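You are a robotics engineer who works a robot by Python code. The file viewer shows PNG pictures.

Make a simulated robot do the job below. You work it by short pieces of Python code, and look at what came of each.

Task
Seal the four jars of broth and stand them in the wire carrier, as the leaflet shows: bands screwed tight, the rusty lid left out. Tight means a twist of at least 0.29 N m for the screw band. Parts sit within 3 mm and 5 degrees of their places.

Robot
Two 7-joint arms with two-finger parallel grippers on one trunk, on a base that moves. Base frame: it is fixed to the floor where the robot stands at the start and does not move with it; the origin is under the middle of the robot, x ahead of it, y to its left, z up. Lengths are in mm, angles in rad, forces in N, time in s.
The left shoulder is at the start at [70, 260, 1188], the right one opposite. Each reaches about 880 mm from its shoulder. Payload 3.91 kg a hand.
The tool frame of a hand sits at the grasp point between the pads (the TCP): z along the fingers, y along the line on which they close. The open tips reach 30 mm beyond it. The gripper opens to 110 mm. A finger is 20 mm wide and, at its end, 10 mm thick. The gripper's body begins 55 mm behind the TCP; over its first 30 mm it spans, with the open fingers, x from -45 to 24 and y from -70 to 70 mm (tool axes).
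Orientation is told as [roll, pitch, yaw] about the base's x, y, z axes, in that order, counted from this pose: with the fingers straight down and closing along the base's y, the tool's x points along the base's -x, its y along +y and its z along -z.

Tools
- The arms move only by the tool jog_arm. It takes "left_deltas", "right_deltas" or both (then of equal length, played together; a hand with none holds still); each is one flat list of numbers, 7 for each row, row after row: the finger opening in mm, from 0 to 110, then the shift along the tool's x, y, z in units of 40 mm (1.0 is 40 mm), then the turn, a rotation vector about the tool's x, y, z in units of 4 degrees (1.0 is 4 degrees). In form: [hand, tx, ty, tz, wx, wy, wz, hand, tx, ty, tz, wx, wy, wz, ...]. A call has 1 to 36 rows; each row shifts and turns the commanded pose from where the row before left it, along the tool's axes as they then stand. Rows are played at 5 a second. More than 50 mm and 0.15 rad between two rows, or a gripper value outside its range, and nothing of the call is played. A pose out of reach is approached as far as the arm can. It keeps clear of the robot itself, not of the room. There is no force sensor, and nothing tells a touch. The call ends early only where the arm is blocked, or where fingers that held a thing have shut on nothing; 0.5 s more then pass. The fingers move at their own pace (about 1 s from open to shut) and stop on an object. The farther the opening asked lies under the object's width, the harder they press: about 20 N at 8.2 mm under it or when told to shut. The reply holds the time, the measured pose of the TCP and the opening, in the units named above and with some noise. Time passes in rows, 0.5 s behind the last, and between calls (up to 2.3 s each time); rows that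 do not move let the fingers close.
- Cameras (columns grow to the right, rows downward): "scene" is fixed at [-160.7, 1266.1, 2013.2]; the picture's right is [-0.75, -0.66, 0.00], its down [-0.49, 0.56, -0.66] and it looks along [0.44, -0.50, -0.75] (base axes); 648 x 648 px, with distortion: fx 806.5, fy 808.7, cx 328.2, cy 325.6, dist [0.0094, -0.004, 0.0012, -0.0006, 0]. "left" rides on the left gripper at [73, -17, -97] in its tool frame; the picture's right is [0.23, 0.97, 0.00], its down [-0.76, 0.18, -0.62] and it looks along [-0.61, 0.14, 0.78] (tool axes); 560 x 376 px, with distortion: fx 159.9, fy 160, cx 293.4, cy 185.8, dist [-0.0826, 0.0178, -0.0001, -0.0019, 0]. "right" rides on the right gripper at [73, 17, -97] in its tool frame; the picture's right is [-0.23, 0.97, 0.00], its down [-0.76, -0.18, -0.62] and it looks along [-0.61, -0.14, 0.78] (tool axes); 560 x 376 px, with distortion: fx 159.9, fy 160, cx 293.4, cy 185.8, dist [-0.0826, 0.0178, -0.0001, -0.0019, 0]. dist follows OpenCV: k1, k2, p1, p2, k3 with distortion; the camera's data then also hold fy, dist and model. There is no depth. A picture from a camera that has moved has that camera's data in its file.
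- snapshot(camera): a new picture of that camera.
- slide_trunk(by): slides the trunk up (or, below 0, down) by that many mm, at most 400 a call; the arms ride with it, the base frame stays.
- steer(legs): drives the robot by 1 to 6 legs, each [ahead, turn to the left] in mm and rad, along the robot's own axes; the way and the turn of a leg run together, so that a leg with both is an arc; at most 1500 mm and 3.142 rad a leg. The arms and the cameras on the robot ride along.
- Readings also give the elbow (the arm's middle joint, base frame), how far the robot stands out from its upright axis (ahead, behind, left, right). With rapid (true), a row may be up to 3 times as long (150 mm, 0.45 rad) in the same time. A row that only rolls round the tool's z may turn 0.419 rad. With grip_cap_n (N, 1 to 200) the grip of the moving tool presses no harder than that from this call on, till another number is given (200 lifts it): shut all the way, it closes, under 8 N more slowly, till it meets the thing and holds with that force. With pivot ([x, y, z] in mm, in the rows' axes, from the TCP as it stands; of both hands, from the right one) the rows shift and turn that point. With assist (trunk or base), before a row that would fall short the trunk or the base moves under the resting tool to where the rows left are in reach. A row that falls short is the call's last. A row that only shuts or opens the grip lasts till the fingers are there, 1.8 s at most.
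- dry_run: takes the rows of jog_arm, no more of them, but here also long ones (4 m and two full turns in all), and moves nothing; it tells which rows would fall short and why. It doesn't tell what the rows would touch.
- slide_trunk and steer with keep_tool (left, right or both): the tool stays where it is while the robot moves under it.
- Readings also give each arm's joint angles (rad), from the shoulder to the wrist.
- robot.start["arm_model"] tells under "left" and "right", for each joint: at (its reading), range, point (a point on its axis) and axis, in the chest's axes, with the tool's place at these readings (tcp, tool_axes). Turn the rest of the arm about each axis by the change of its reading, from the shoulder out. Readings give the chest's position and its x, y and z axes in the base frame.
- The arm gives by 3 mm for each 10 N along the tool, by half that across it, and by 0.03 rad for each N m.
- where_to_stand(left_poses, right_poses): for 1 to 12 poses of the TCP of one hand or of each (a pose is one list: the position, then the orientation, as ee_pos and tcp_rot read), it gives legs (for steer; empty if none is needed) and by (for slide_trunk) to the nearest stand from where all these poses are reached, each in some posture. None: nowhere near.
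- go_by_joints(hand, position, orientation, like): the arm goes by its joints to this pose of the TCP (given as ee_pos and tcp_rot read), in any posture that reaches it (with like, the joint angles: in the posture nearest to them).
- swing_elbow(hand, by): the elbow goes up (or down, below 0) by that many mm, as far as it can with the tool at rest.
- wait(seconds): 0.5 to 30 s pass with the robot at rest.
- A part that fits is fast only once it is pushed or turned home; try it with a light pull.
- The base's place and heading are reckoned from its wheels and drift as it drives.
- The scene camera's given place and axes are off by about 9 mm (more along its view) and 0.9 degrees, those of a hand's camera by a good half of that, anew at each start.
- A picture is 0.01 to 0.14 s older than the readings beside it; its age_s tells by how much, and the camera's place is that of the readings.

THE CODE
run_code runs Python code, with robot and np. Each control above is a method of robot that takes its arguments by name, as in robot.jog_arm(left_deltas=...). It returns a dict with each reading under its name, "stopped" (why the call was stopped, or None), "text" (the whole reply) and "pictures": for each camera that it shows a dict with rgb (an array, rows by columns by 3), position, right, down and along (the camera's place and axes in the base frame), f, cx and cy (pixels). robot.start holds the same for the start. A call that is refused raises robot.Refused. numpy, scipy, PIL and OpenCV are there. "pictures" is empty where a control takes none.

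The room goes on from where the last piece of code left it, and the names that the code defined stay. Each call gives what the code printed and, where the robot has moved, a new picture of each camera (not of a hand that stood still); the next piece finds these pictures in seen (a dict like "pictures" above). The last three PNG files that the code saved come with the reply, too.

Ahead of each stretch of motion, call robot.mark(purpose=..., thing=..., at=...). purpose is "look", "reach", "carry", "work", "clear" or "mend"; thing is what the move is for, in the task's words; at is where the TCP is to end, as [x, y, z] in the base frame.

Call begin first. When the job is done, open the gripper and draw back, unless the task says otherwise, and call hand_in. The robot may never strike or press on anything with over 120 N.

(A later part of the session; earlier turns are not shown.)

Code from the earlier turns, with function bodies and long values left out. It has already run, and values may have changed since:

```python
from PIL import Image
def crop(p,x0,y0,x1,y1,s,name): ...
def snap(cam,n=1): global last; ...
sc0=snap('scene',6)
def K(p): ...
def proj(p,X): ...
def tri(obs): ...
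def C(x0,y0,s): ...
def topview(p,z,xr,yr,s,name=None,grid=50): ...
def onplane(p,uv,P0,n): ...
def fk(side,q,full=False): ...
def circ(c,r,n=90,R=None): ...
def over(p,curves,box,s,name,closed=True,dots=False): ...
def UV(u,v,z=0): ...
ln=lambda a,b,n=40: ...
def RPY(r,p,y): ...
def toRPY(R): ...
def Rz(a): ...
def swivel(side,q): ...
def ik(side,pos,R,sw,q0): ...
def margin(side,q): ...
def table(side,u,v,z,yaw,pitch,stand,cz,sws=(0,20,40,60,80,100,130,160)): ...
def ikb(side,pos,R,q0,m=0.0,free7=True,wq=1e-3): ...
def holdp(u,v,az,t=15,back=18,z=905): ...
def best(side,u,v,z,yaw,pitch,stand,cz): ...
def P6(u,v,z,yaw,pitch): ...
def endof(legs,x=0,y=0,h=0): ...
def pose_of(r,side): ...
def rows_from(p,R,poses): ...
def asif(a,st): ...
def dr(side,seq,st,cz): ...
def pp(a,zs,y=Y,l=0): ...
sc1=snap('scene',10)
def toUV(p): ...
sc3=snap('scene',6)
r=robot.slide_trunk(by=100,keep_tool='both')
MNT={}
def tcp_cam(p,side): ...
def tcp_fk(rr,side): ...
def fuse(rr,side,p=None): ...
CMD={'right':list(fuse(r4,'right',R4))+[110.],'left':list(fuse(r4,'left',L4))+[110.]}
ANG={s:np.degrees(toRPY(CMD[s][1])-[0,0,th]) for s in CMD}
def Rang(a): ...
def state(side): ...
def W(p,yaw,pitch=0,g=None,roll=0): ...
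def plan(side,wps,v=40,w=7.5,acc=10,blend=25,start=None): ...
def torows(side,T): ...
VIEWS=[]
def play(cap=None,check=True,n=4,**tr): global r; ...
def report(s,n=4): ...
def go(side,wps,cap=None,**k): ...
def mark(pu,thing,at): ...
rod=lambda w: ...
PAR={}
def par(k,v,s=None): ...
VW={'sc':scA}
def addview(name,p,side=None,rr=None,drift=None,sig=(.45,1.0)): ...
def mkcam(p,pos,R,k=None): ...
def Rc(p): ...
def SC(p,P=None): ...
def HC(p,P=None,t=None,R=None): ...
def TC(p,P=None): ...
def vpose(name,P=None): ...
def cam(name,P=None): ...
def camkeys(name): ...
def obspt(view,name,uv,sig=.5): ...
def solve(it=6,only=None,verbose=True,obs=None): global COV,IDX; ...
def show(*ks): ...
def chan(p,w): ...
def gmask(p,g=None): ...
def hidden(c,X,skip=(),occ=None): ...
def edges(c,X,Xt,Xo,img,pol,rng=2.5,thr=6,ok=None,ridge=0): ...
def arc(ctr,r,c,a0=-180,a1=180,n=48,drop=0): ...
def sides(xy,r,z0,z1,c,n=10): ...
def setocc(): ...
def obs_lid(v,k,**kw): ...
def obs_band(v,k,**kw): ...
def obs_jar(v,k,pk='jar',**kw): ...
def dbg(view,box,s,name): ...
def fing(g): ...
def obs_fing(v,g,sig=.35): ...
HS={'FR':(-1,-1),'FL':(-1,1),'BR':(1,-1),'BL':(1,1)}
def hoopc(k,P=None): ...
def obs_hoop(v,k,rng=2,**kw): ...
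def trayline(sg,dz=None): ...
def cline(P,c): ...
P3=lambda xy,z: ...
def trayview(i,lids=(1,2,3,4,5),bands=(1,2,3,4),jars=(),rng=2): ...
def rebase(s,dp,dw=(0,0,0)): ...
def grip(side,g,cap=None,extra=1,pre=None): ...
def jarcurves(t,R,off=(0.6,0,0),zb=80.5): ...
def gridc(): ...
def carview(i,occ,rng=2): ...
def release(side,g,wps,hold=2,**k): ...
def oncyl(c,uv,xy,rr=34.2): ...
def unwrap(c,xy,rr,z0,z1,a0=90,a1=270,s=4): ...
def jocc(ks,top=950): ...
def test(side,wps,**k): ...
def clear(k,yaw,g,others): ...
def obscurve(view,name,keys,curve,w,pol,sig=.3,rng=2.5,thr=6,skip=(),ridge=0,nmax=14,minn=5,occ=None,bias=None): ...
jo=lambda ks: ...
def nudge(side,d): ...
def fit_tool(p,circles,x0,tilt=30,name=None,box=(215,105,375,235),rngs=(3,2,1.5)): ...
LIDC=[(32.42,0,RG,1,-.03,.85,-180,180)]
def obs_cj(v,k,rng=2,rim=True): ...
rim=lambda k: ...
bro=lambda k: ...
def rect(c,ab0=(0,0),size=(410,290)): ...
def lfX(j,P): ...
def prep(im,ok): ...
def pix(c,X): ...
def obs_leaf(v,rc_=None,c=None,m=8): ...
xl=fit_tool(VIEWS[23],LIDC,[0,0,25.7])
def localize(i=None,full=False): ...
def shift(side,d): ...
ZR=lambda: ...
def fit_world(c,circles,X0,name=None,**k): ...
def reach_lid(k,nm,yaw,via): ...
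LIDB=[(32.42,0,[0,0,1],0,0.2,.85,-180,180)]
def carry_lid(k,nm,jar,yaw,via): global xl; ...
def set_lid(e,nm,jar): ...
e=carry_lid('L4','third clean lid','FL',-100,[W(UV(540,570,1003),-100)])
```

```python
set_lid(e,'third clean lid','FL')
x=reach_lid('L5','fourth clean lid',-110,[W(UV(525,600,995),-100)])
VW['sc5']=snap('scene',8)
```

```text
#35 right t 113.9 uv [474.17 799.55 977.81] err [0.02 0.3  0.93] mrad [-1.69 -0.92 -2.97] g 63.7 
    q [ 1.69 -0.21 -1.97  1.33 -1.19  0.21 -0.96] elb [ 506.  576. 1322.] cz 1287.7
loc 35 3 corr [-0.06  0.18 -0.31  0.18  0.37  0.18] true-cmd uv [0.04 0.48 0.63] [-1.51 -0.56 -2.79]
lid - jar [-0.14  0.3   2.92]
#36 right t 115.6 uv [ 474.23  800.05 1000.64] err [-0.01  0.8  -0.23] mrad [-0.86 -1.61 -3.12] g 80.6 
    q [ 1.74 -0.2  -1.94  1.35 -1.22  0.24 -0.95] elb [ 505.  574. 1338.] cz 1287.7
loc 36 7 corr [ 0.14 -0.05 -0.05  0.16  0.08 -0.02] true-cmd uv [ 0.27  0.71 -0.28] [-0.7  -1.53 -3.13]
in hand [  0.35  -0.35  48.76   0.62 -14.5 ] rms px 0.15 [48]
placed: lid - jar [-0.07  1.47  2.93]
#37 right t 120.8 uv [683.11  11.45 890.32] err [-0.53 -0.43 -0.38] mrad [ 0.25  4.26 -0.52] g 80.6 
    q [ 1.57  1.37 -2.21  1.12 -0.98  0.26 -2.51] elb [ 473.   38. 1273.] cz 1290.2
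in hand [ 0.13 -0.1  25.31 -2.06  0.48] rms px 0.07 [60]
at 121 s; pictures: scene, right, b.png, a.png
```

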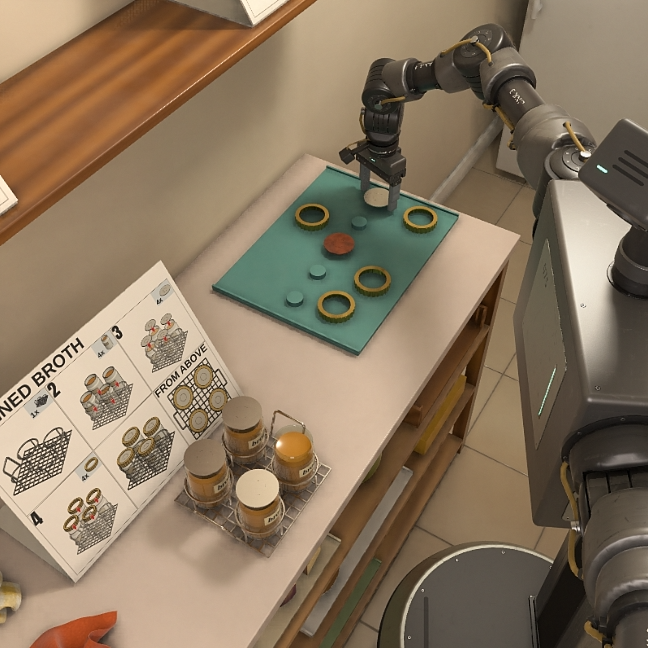

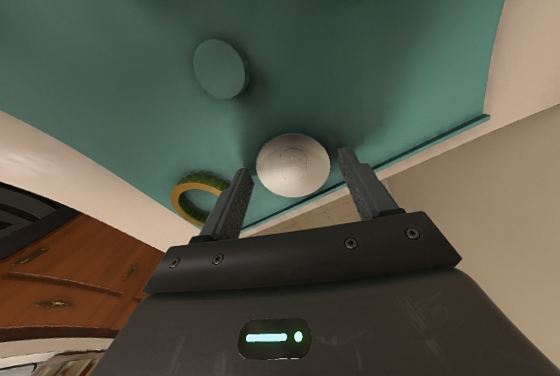

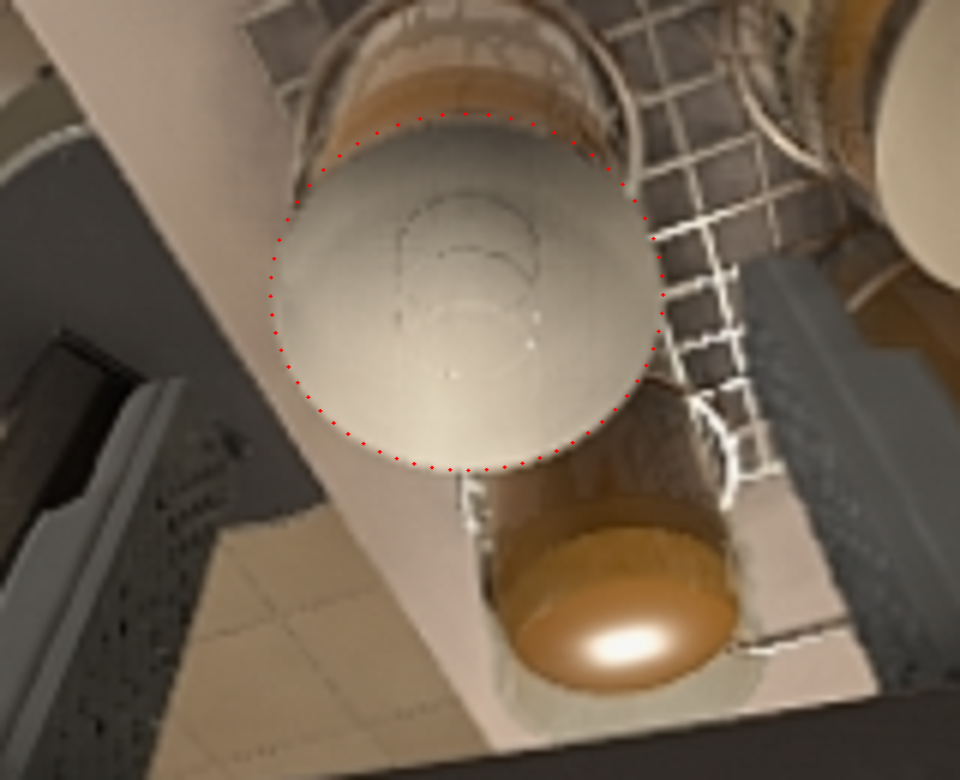

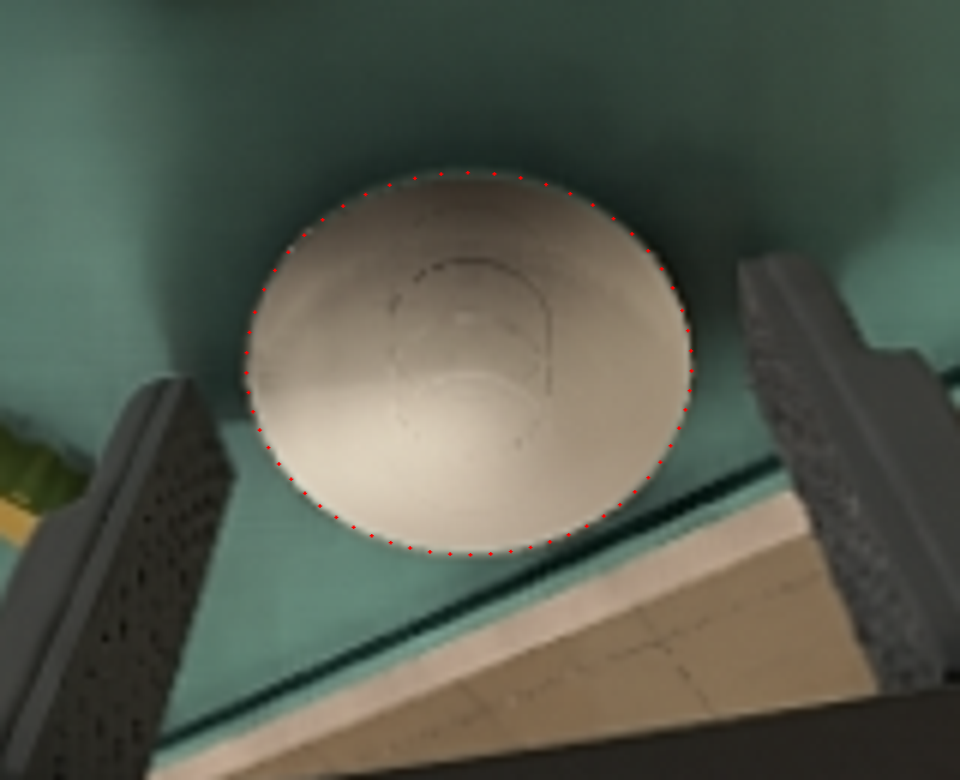

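```python
e=carry_lid('L5','fourth clean lid','FR',-100,[W(UV(520,570,1003),-100)])
```

```text
#38 right t 122.6 uv [684.48  11.64 891.05] err [0.79 0.01 0.35] mrad [ 0.77  4.18 -0.26] g 64.3 
    q [ 1.57  1.37 -2.21  1.12 -0.98  0.27 -2.51] elb [ 478.   37. 1272.] cz 1290.2
in hand [-0.18  0.11 25.21  1.04  1.55] rms px 0.14 [43]
#39 right t 127.6 uv [473.38 701.54 986.83] err [ 0.82  1.06 -0.17] mrad [-3.   -3.62 -5.29] g 64.3 
    q [ 1.75  0.03 -1.96  1.78 -1.16  0.1  -0.78] elb [ 554.  502. 1341.] cz 1285.6
loc 39 1 corr [-0.24 -0.14 -0.24 -0.03  0.33 -0.16] true-cmd uv [ 0.73  0.8  -0.41] [-3.03 -3.29 -5.45]
in hand [ -1.26   0.54  27.98  14.25 -33.36] rms px 0.19 [39]
lid - jar [ 0.87  0.51 12.48]
at 128 s; pictures: scene, right, a.png
```

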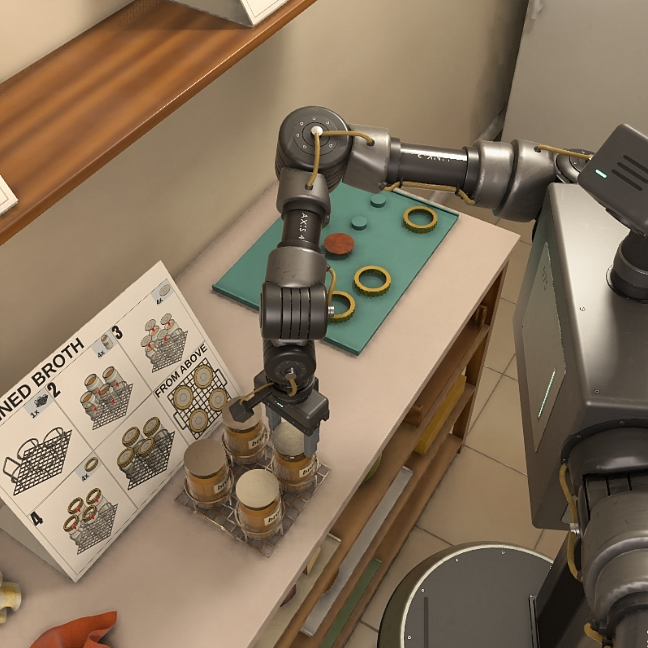

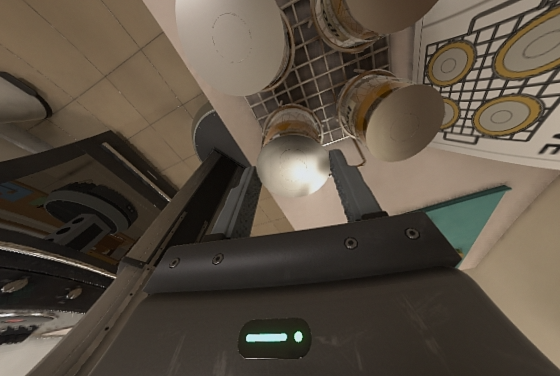

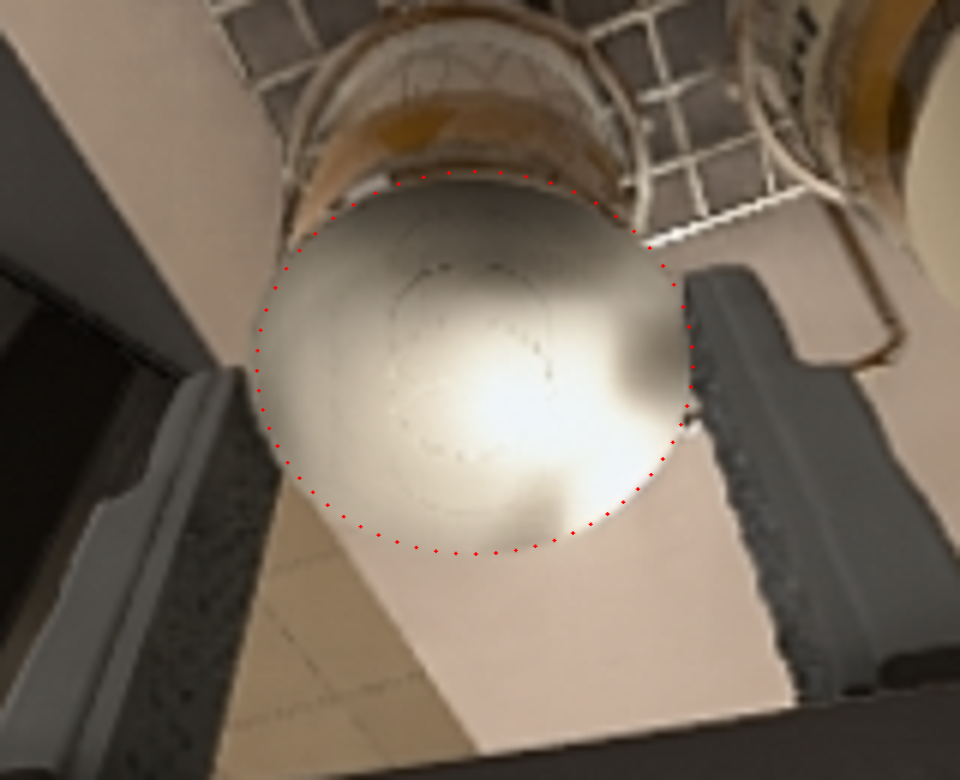

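```python
set_lid(e,'fourth clean lid','FR')
for k in HS: par('D'+k,PAR['C'+k])
par('dz',[951.3])
def edgesC(c,X,Xt,Xo,rng,thr,ok):
    uv=proj(c,X); t=proj(c,Xt)-uv; o=proj(c,Xo)-uv
    nn=np.c_[t[:,1],-t[:,0]]; nn/=np.linalg.norm(nn,axis=1)[:,None]+1e-12; nn*=np.sign((nn*o).sum(1))[:,None]
    return uv,nn
def obs_dl(v,k,rng=1.5,a=125):
    obscurve(v,'D'+k,['D'+k,'dz','lid'],lambda P,c:arc([*P['D'+k],P['dz'][0]],P['lid'][1],c,-a,a,48),[.2,.3,.5],0,skip=['C'+k],rng=rng,thr=8,sig=.35)
DV={'29':['BL'],'30':['BL'],'31':['BL','BR'],'26':['BL'],'34':['BL','BR'],'36':['BL','BR','FL'],'39':['BL','BR','FL'],'40':['BL','BR','FL'],'41':list(HS),'sc5':['BL','BR','FL']}
for it in range(2):
    for v,ks in DV.items():
        for k in ks: obs_dl(v,k,2 if it==0 else 1.3)
    solve(3,only=['dz']+['D'+k for k in HS]+['v'+v for v in DV if v[0]!='s'])
show('dz')
for k in HS: print(k,toUV(P3(PAR['D'+k]-PAR['C'+k],0)))
dbg('41',(160,0,470,200),4.2,'a.png'); dbg('sc5',(170,390,340,560),6,'b.png')
```

```text
#40 right t 128.8 uv [471.21 701.98 976.22] err [-0.63  1.77  0.11] mrad [ 0.12 -2.69 -4.68] g 64.3 
    q [ 1.73  0.03 -1.97  1.78 -1.16  0.08 -0.78] elb [ 557.  506. 1334.] cz 1285.6
loc 40 1 corr [ 0.18 -0.54  0.56 -0.17 -0.65 -0.58] true-cmd uv [-0.22  1.29  0.67] [-0.05 -3.34 -5.26]
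lid - jar [-0.93  0.56  2.68]
Traceback (most recent call last):
  File "code64", line 2, in <module>
    set_lid(e,'fourth clean lid','FR')
    ~~~~~~~^^^^^^^^^^^^^^^^^^^^^^^^^^^
  File "code60", line 5, in set_lid
    v,t,R=localize(); e2=t+R@xl[:3]-P3(Cj,ZR()); print('lid - jar',toUV(e2)); assert np.hypot(*e2[:2])<1 and e2[2]<4.5
                                                                                     ^^^^^^^^^^^^^^^^^^^^^^^^^^^^^^^^^
AssertionError
at 129 s; pictures: scene, right
```

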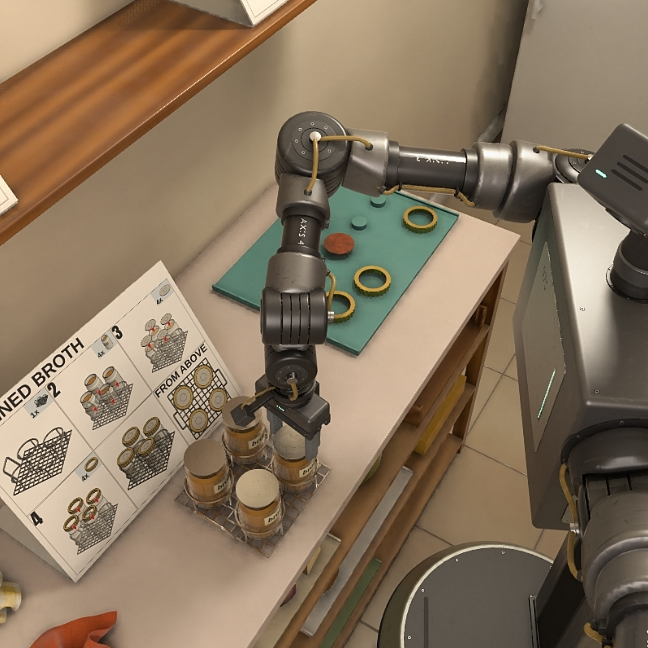

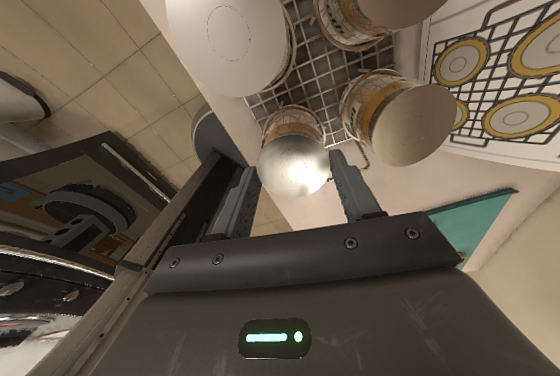

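```python
for k in HS: par('D'+k,PAR['C'+k])
par('dz',[951.3])
def obs_dl(v,k,rng=1.5,a=125):
    if np.linalg.norm(cam(v)['position'][:2]-PAR['C'+k])<50: a=180
    obscurve(v,'D'+k,['D'+k,'dz','lid'],lambda P,c:arc([*P['D'+k],P['dz'][0]],P['lid'][1],c,-a,a,48),[.2,.3,.5],0,skip=['C'+k],rng=rng,thr=8,sig=.35)
DV={'29':['BL'],'30':['BL'],'31':['BL','BR'],'26':['BL'],'34':['BL','BR'],'36':['BL','BR','FL'],'39':['BL','BR','FL'],'40':['BL','BR','FL'],'sc5':['BL','BR','FL']}
for it in range(2):
    for v,ks in DV.items():
        for k in ks: obs_dl(v,k,2 if it==0 else 1.3)
    for v,k in (('29','FL'),('30','FL'),('31','FL'),('31','FR'),('29','FR'),('34','FR'),('36','FR'),('sc5','FR'),('sc4','FL')): obs_cj(v,k)
    solve(3)
show('dz','v39','v40')
for k in HS: print(k,toUV(P3(PAR['C'+k],0)),toUV(P3(PAR['D'+k]-PAR['C'+k],0)))
t,R=vpose('40'); print('lid - jar',toUV(t+R@xl[:3]-P3(PAR['CFR'],ZR())))
dbg('40',(160,0,470,200),4.2,'a.png'); dbg('sc5',(170,390,340,560),6,'b.png')
```

```text
rms 0.445 9327 step 0.032
rms 0.44 9323 step 0.006
dz [951.33] +- [0.36]
v39 [-0.48 -0.1  -0.25  0.13  0.08 -0.21] +- [0.16 0.15 0.18 0.93 0.79 0.66]
v40 [ 0.31 -0.85  0.5  -0.09 -0.63 -0.55] +- [0.16 0.14 0.18 0.94 0.78 0.66]
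FR [472.4  700.73   0.  ] [-0.01 -0.09  0.  ]
FL [474.2  799.02   0.  ] [-0.3   0.17  0.  ]
BR [572.08 697.71   0.  ] [ 0.34 -0.27  0.  ]
BL [574.51 796.2    0.  ] [-0.23 -0.58  0.  ]
lid - jar [-0.87  0.15  2.36]
at 129 s; pictures: a.png, b.png
```

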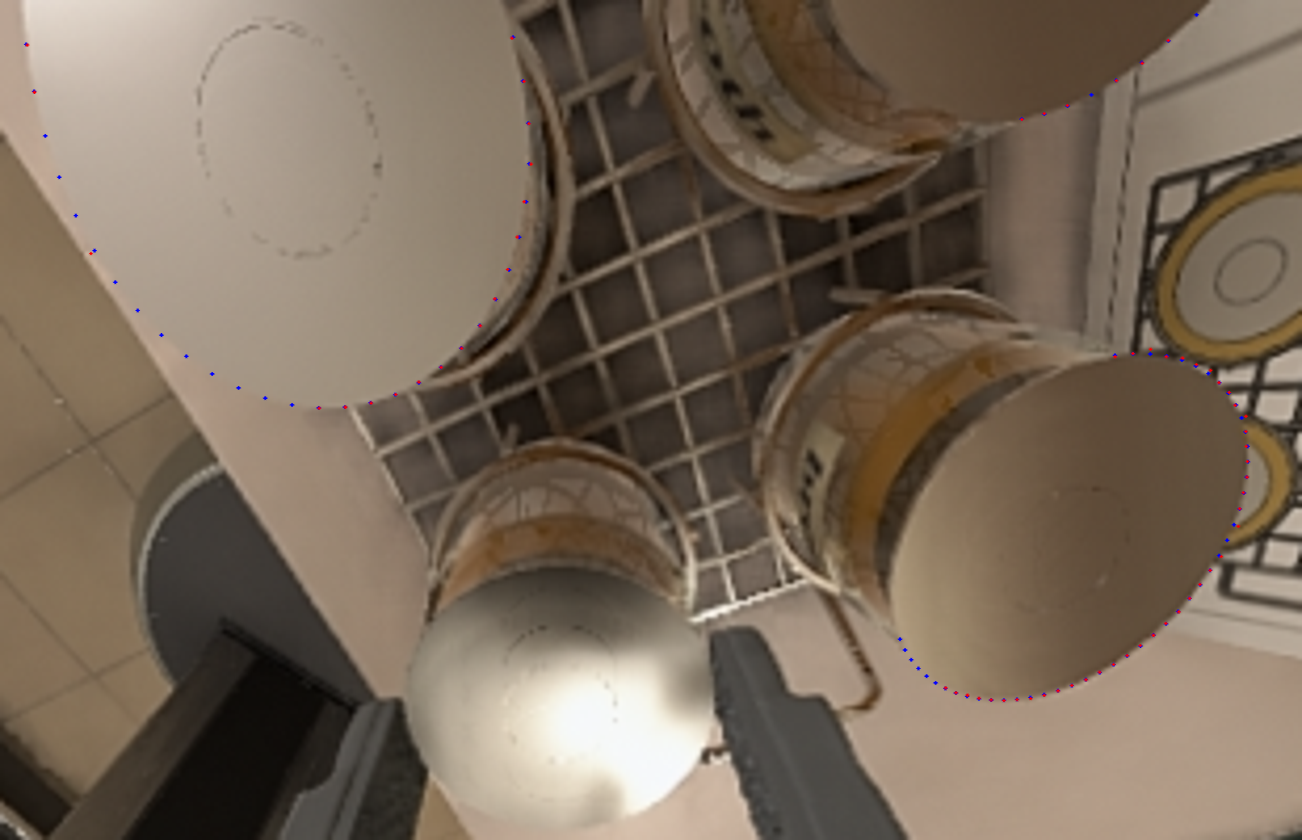

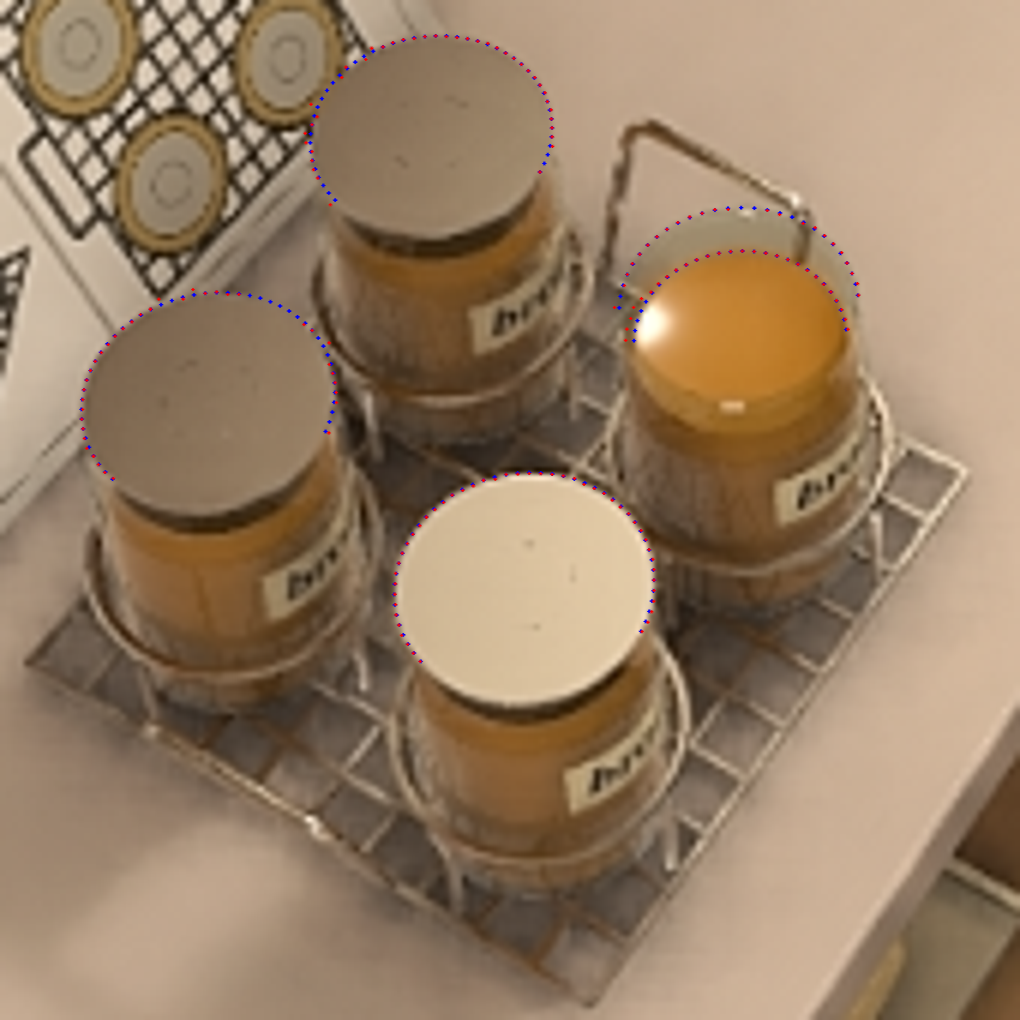

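```python
mark('clear','fourth clean lid',P3(PAR['CFR'],1000))
a=shift('right',UV(.75,-.1,0.2)); b=a.copy(); b[6]=81; c_=b.copy(); c_[2]+=24; c_[6]=90
play(right=np.r_[[a,a,b,b],plan('right',[c_],start=b,acc=10)])
v,t,R=localize()
for it in range(2):
    for k in HS: obs_dl(v,k,2 if it==0 else 1.3)
    solve(3,only=['v'+v,'DFR'])
for k in HS: print(k,toUV(P3(PAR['C'+k],0)),toUV(P3(PAR['D'+k]-PAR['C'+k],0)))
crop(VIEWS[32],0,40,150,180,8,'a.png'); crop(VIEWS[27],110,75,230,185,9,'b.png')
```

```text
#41 right t 131.0 uv [ 471.94  700.81 1000.05] err [-0.46  0.71 -0.27] mrad [-1.55 -1.69 -1.69] g 90.2 
    q [ 1.77  0.04 -1.94  1.8  -1.18  0.12 -0.77] elb [ 557.  498. 1354.] cz 1285.5
loc 41 2 corr [ 0.16  0.5   0.1   0.29 -0.15  0.41] true-cmd uv [-0.08  1.24 -0.17] [-1.25 -1.85 -1.29]
rms 0.487 110 step 0.009
rms 0.407 109 step 0.002
FR [472.4  700.73   0.  ] [ 0.12 -0.    0.  ]
FL [474.2  799.02   0.  ] [-0.3   0.17  0.  ]
BR [572.08 697.71   0.  ] [ 0.34 -0.27  0.  ]
BL [574.51 796.2    0.  ] [-0.23 -0.58  0.  ]
at 131 s; pictures: scene, right, a.png, b.png
```

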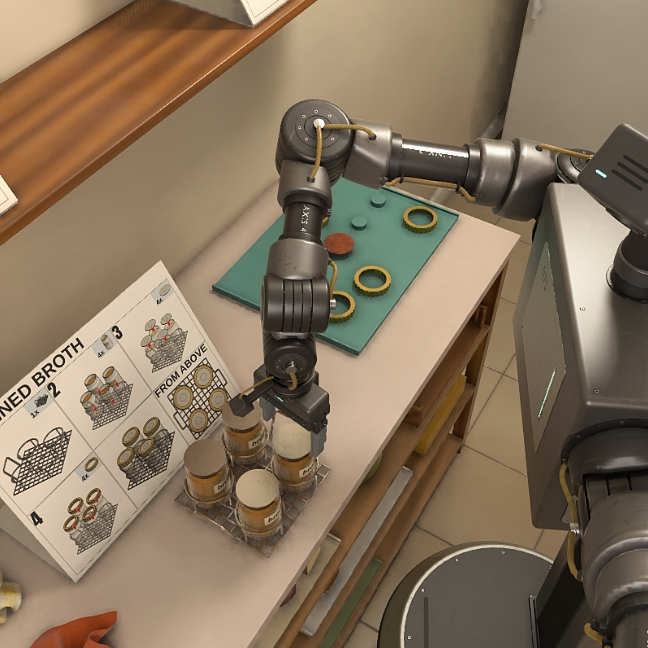

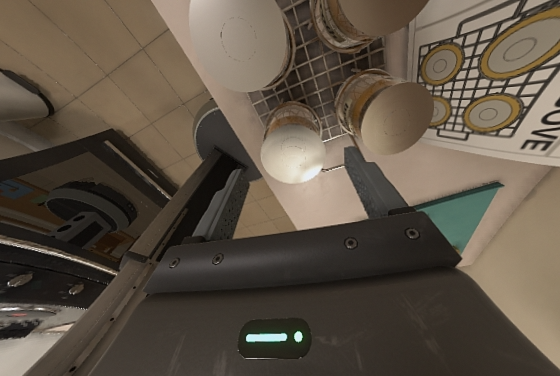

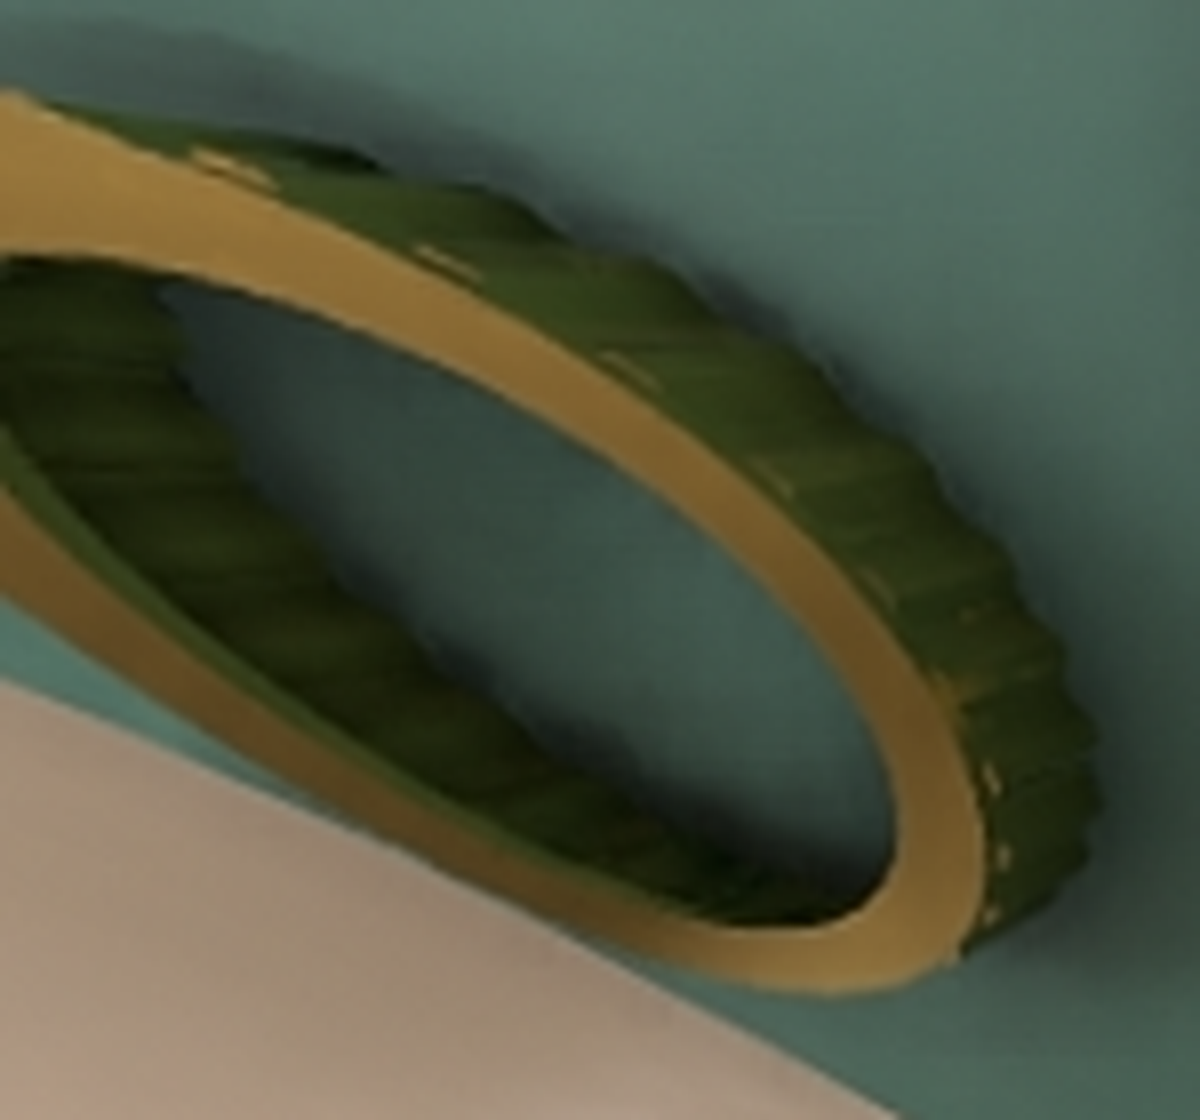

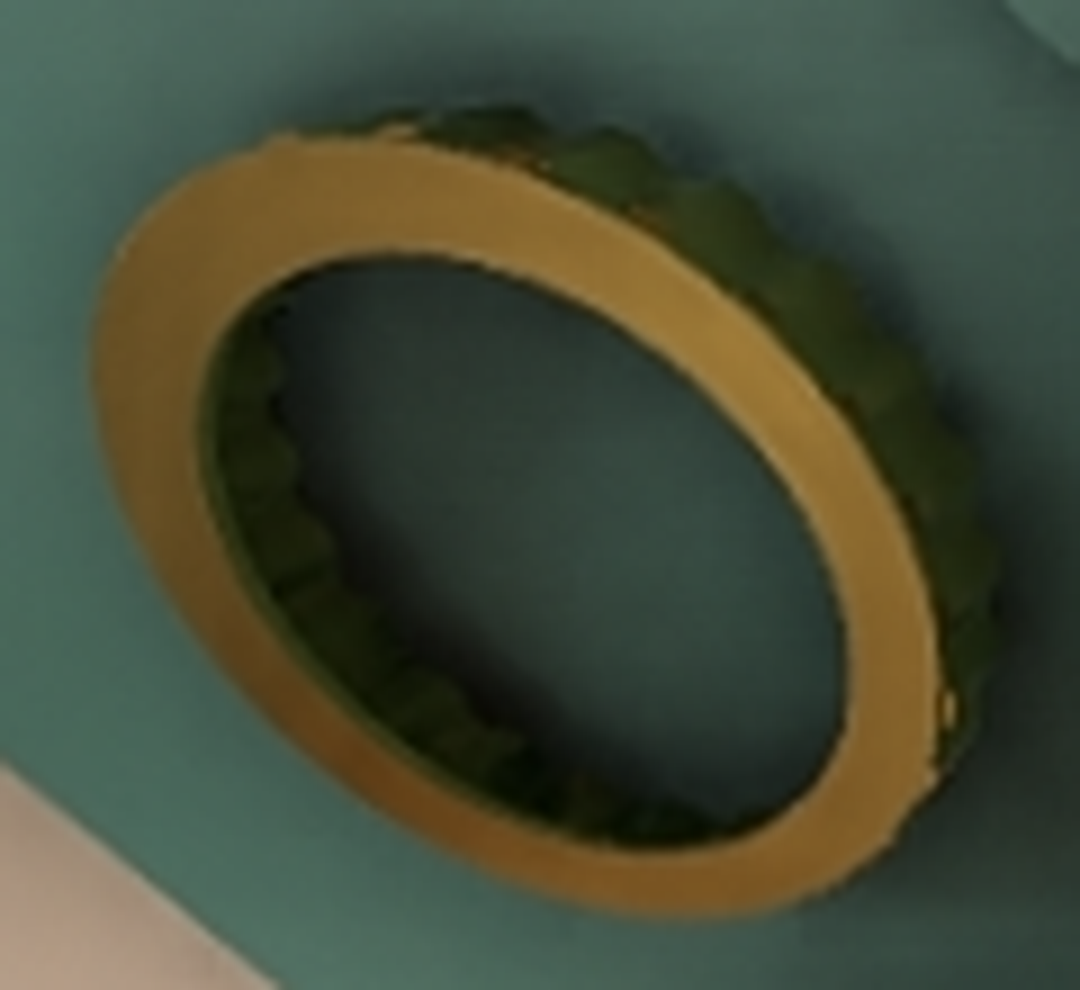

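```python
VW['sc6']=snap('scene',6)
def boxl(x0,x1,y0,y1,z0,z1):
    P=np.array([[x,y,z] for z in (z0,z1) for x,y in ((x0,y0),(x1,y0),(x1,y1),(x0,y1))],float); return P[[0,1,2,3,0,4,5,1,5,6,2,6,7,3,7,4]]
GV=[(sc0,'R0','right'),(sc0,'L0','left'),(sc1,'R1','right'),(sc3,'R4','right'),(VW['sc6'],'41','right'),(VW['sc2'],'22','right')]
def gtile(p,v,side,shapes,s=4.2):
    t,R=vpose(v); c=SC(p); m=proj(c,t+R@[20,0,-80]).round().astype(int); box=(m[0]-55,m[1]-70,m[0]+55,m[1]+70)
    return over(c,[sh@R.T+t for sh in shapes(side)],box,s,None,closed=False)
def shapes(side):
    pc,Rm=MNT[side]
    return [boxl(-45,24,-70,70,-85,-55),boxl(-14,14,-14,14,-28,0)@Rm.T+pc]
T_=[gtile(*g,shapes) for g in GV]
Image.fromarray(np.concatenate([np.concatenate(T_[:3],1),np.concatenate(T_[3:],1)])).save('a.png')
T_=[gtile(*g,lambda s:[]) for g in GV]
Image.fromarray((255*(np.concatenate([np.concatenate(T_[:3],1),np.concatenate(T_[3:],1)])/255)**.7).astype(np.uint8)).save('b.png')
```

```text
at 131 s; pictures: a.png, b.png
```

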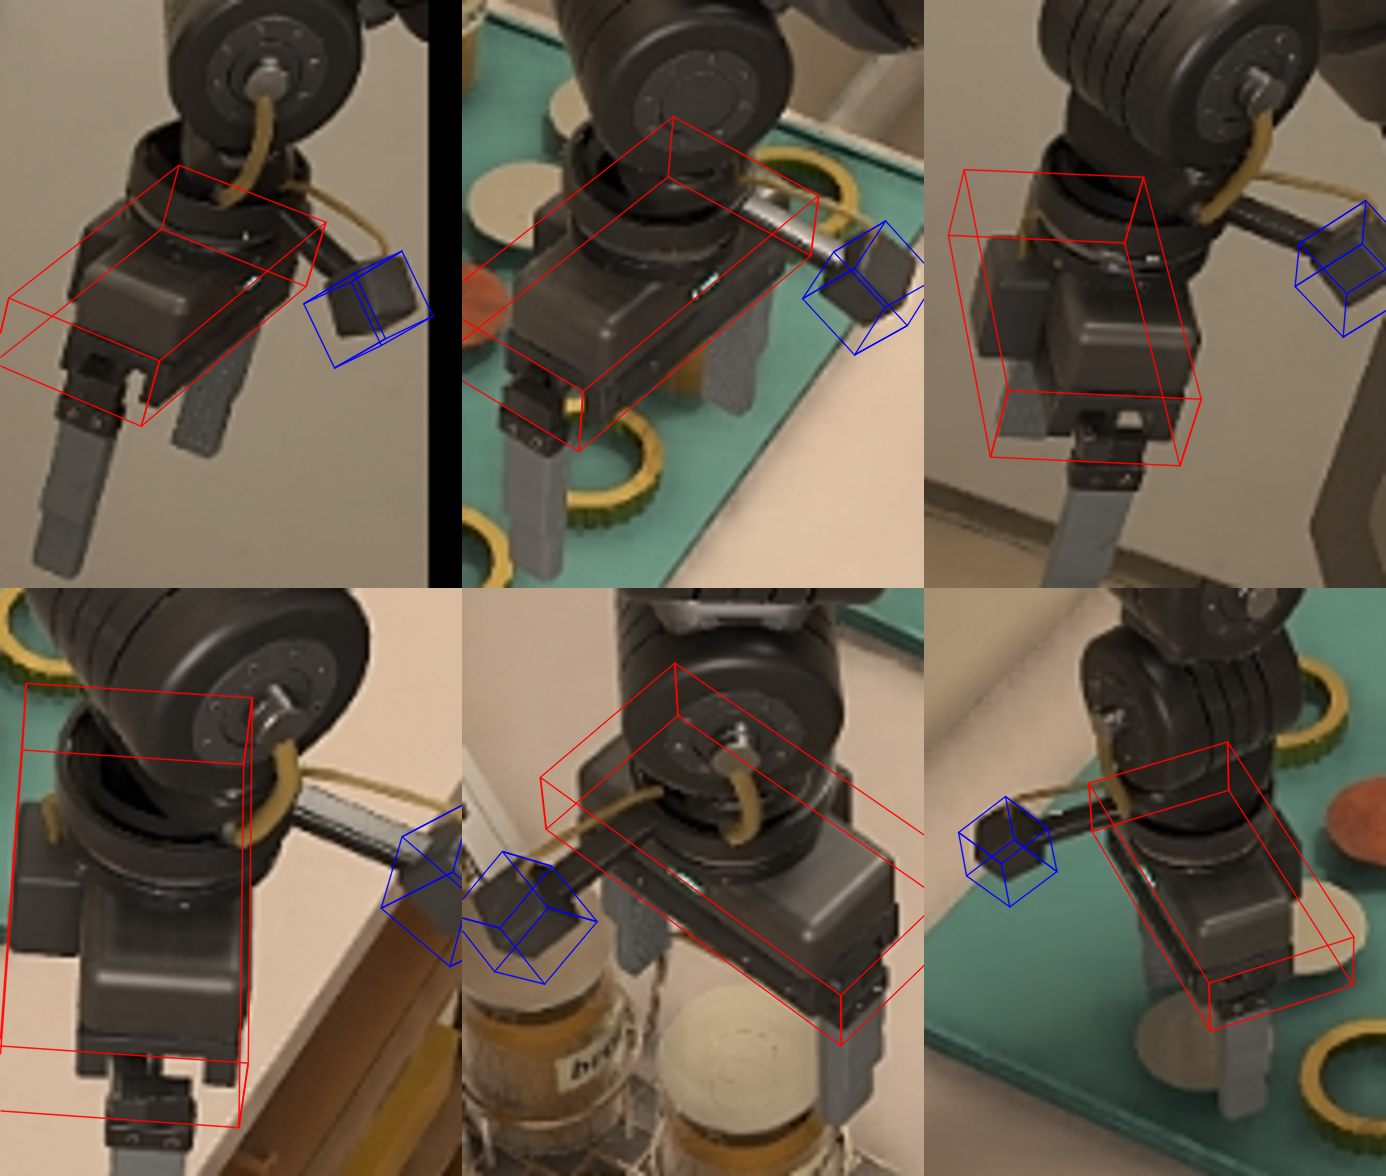

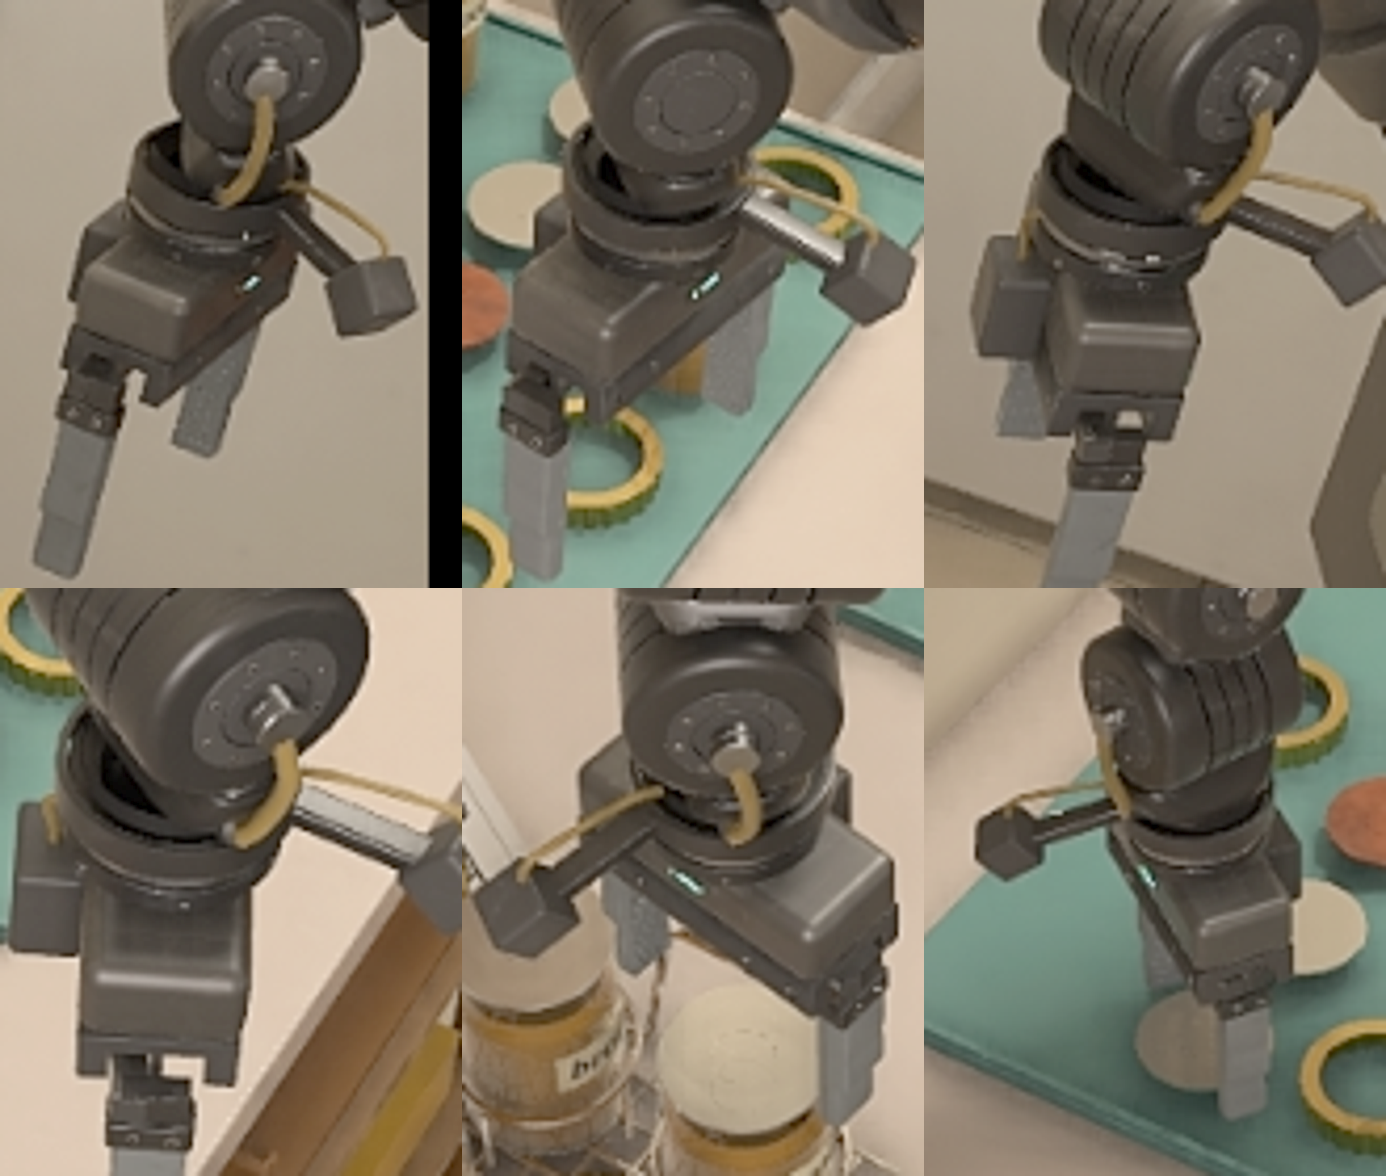

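```python
CH=np.array(r['chest position']); CA=np.array(r['chest axes']).T
def holdW(k,az,back=18,t=15,z=908,g=None,ctr=None):
    R=Rang([0,90-t,az+180]); c_=PAR['C'+k] if ctr is None else ctr
    return W(P3(c_,z)-back*R[:,2],az+180,90-t,g)
def ikW(side,w,q0,m=.25):
    return ikb(side,CA.T@(w[:3]-CH),CA.T@Rang(w[3:6]),np.array(q0,float),m)
def armpts(side,q):
    p,R,P,A=fk(side,q,True); return np.array([toUV(CA@x+CH) for x in (P[3],P[4],P[5],p)]).round()
q0=[.9,.4,-1.3,1.2,0,.8,-2]
for w in (holdW('BL',-82),holdW('BL',-82,90),holdW('FL',-60),holdW('FL',-45),holdW('FR',-8),holdW('FR',-8,90),W(UV(400,990,1050),110,65)):
    q,e=ikW('left',w,q0); print(q,e.round(3),armpts('left',q).tolist(),np.degrees(swivel('left',q)).round())
qa=np.array(r['left_joint angles'])
for f in np.linspace(0,1,7): print(armpts('left',qa+(q-qa)*f).tolist())
a=over(cam('L0'),[],(480,135,560,205),6,None); b=over(cam('L4'),[],(185,165,265,235),6,None); c_=over(cam('sc'),[],(20,578,140,648),6,None)
Image.fromarray(np.concatenate([a,b,c_],1)).save('a.png')
```

```text
[ 1.18  0.18 -1.85  0.64 -0.32  1.26 -2.38] 0.0 [[291.0, 976.0, 1133.0], [495.0, 997.0, 1020.0], [547.0, 995.0, 962.0], [572.0, 813.0, 913.0]] 76.0
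[ 1.21  0.25 -1.95  0.57 -0.1   1.42 -2.2 ] 0.0 [[279.0, 1000.0, 1142.0], [476.0, 1055.0, 1027.0], [537.0, 1064.0, 980.0], [562.0, 882.0, 931.0]] 69.0
[ 0.94  0.7  -1.57  1.58 -0.19  0.47 -2.3 ] 0.0 [[126.0, 1096.0, 1102.0], [321.0, 1013.0, 1002.0], [374.0, 973.0, 962.0], [466.0, 814.0, 913.0]] 90.0
[ 0.77  0.75 -1.45  1.76 -0.07  0.14 -2.29] 0.0 [[85.0, 1093.0, 1075.0], [275.0, 986.0, 989.0], [332.0, 941.0, 962.0], [462.0, 811.0, 913.0]] 96.0
[ 0.29  0.35 -1.33  1.98  0.68 -0.6  -2.94] 0.0 [[53.0, 928.0, 936.0], [202.0, 748.0, 937.0], [273.0, 729.0, 962.0], [455.0, 703.0, 913.0]] 138.0
[ 0.15  0.44 -1.35  2.19  0.79 -0.59 -3.12] 0.0 [[-8.0, 936.0, 936.0], [132.0, 749.0, 956.0], [205.0, 738.0, 980.0], [386.0, 713.0, 931.0]] 140.0
[ 1.41  1.01 -1.66  1.58 -0.66  0.88 -2.38] 0.0 [[66.0, 1161.0, 1246.0], [293.0, 1162.0, 1190.0], [341.0, 1152.0, 1130.0], [400.0, 990.0, 1050.0]] 83.0
[[-61.0, 1126.0, 1451.0], [156.0, 1125.0, 1365.0], [162.0, 1147.0, 1291.0], [162.0, 1146.0, 1101.0]]
[[-125.0, 1129.0, 1402.0], [95.0, 1173.0, 1335.0], [110.0, 1189.0, 1261.0], [144.0, 1153.0, 1077.0]]
[[-151.0, 1135.0, 1335.0], [67.0, 1201.0, 1280.0], [92.0, 1209.0, 1207.0], [160.0, 1139.0, 1044.0]]
[[-136.0, 1144.0, 1270.0], [83.0, 1211.0, 1219.0], [118.0, 1212.0, 1150.0], [209.0, 1110.0, 1018.0]]
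[[-85.0, 1155.0, 1226.0], [138.0, 1205.0, 1177.0], [181.0, 1199.0, 1112.0], [275.0, 1069.0, 1010.0]]
[[-12.0, 1162.0, 1217.0], [215.0, 1188.0, 1166.0], [261.0, 1177.0, 1104.0], [343.0, 1026.0, 1023.0]]
[[66.0, 1161.0, 1246.0], [293.0, 1162.0, 1190.0], [341.0, 1152.0, 1130.0], [400.0, 990.0, 1050.0]]
at 131 s; pictures: a.png
```

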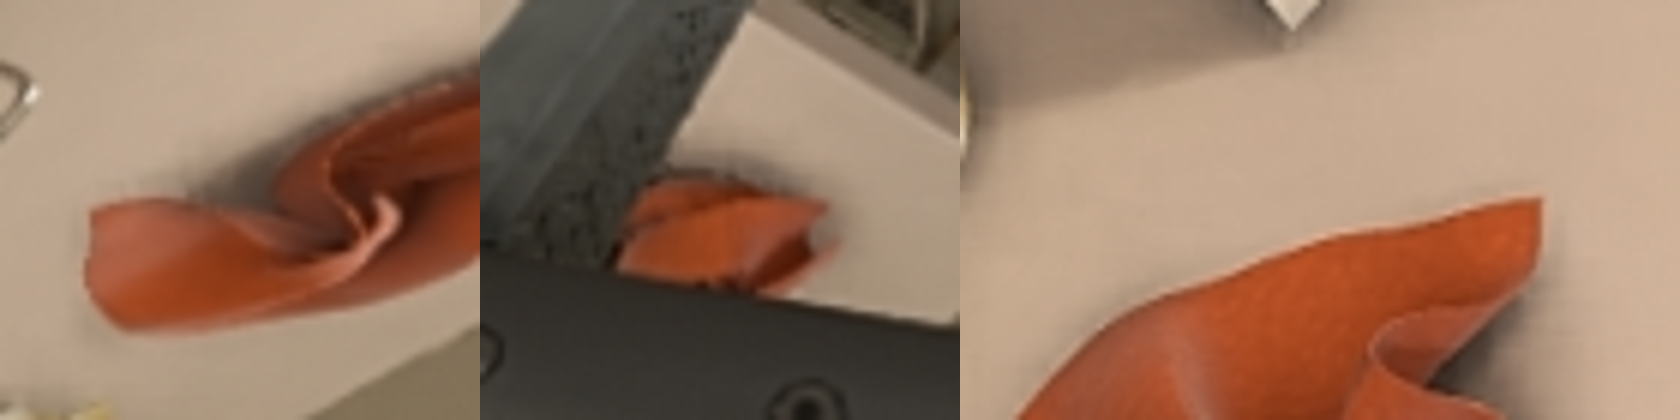

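```python
print(toUV(tri([(cam('sc'),(88,636)),(cam('L0'),(544,168.5))])[0]))
w=W(UV(420,970,1030),108,70); q,e=ikW('left',w,[1.3,.8,-1.7,1.4,-.4,1,-2.3]); print(q,e)
mark('reach','back left jar of broth, to hold it',holdW('BL',-82)[:3])
r=robot.go_by_joints(hand='left',position=w[:3].tolist(),orientation=toRPY(Rang(w[3:6])).tolist(),like=q.tolist()); print(r['stopped'])
CMD['left']=[w[:3].copy(),Rang(w[3:6]),110.]; ANG['left']=w[3:6].copy(); report('left')
crop(VIEWS[-1],0,0,560,376,2.2,'a.png')
```

```text
[ 559.   1086.05  882.12]
[ 1.38  0.93 -1.75  1.51 -0.48  0.96 -2.33] 7.402011647172912e-08
None
#42 left t 136.5 uv [ 419.57  970.63 1029.84] err [-0.54  0.54 -0.16] mrad [-2.22 -2.13 -0.74] g 110.1 
    q [ 1.36  0.93 -1.72  1.5  -0.51  0.96 -2.35] elb [  92. 1154. 1231.] cz 1285.5
at 136 s; pictures: scene, left, a.png
```

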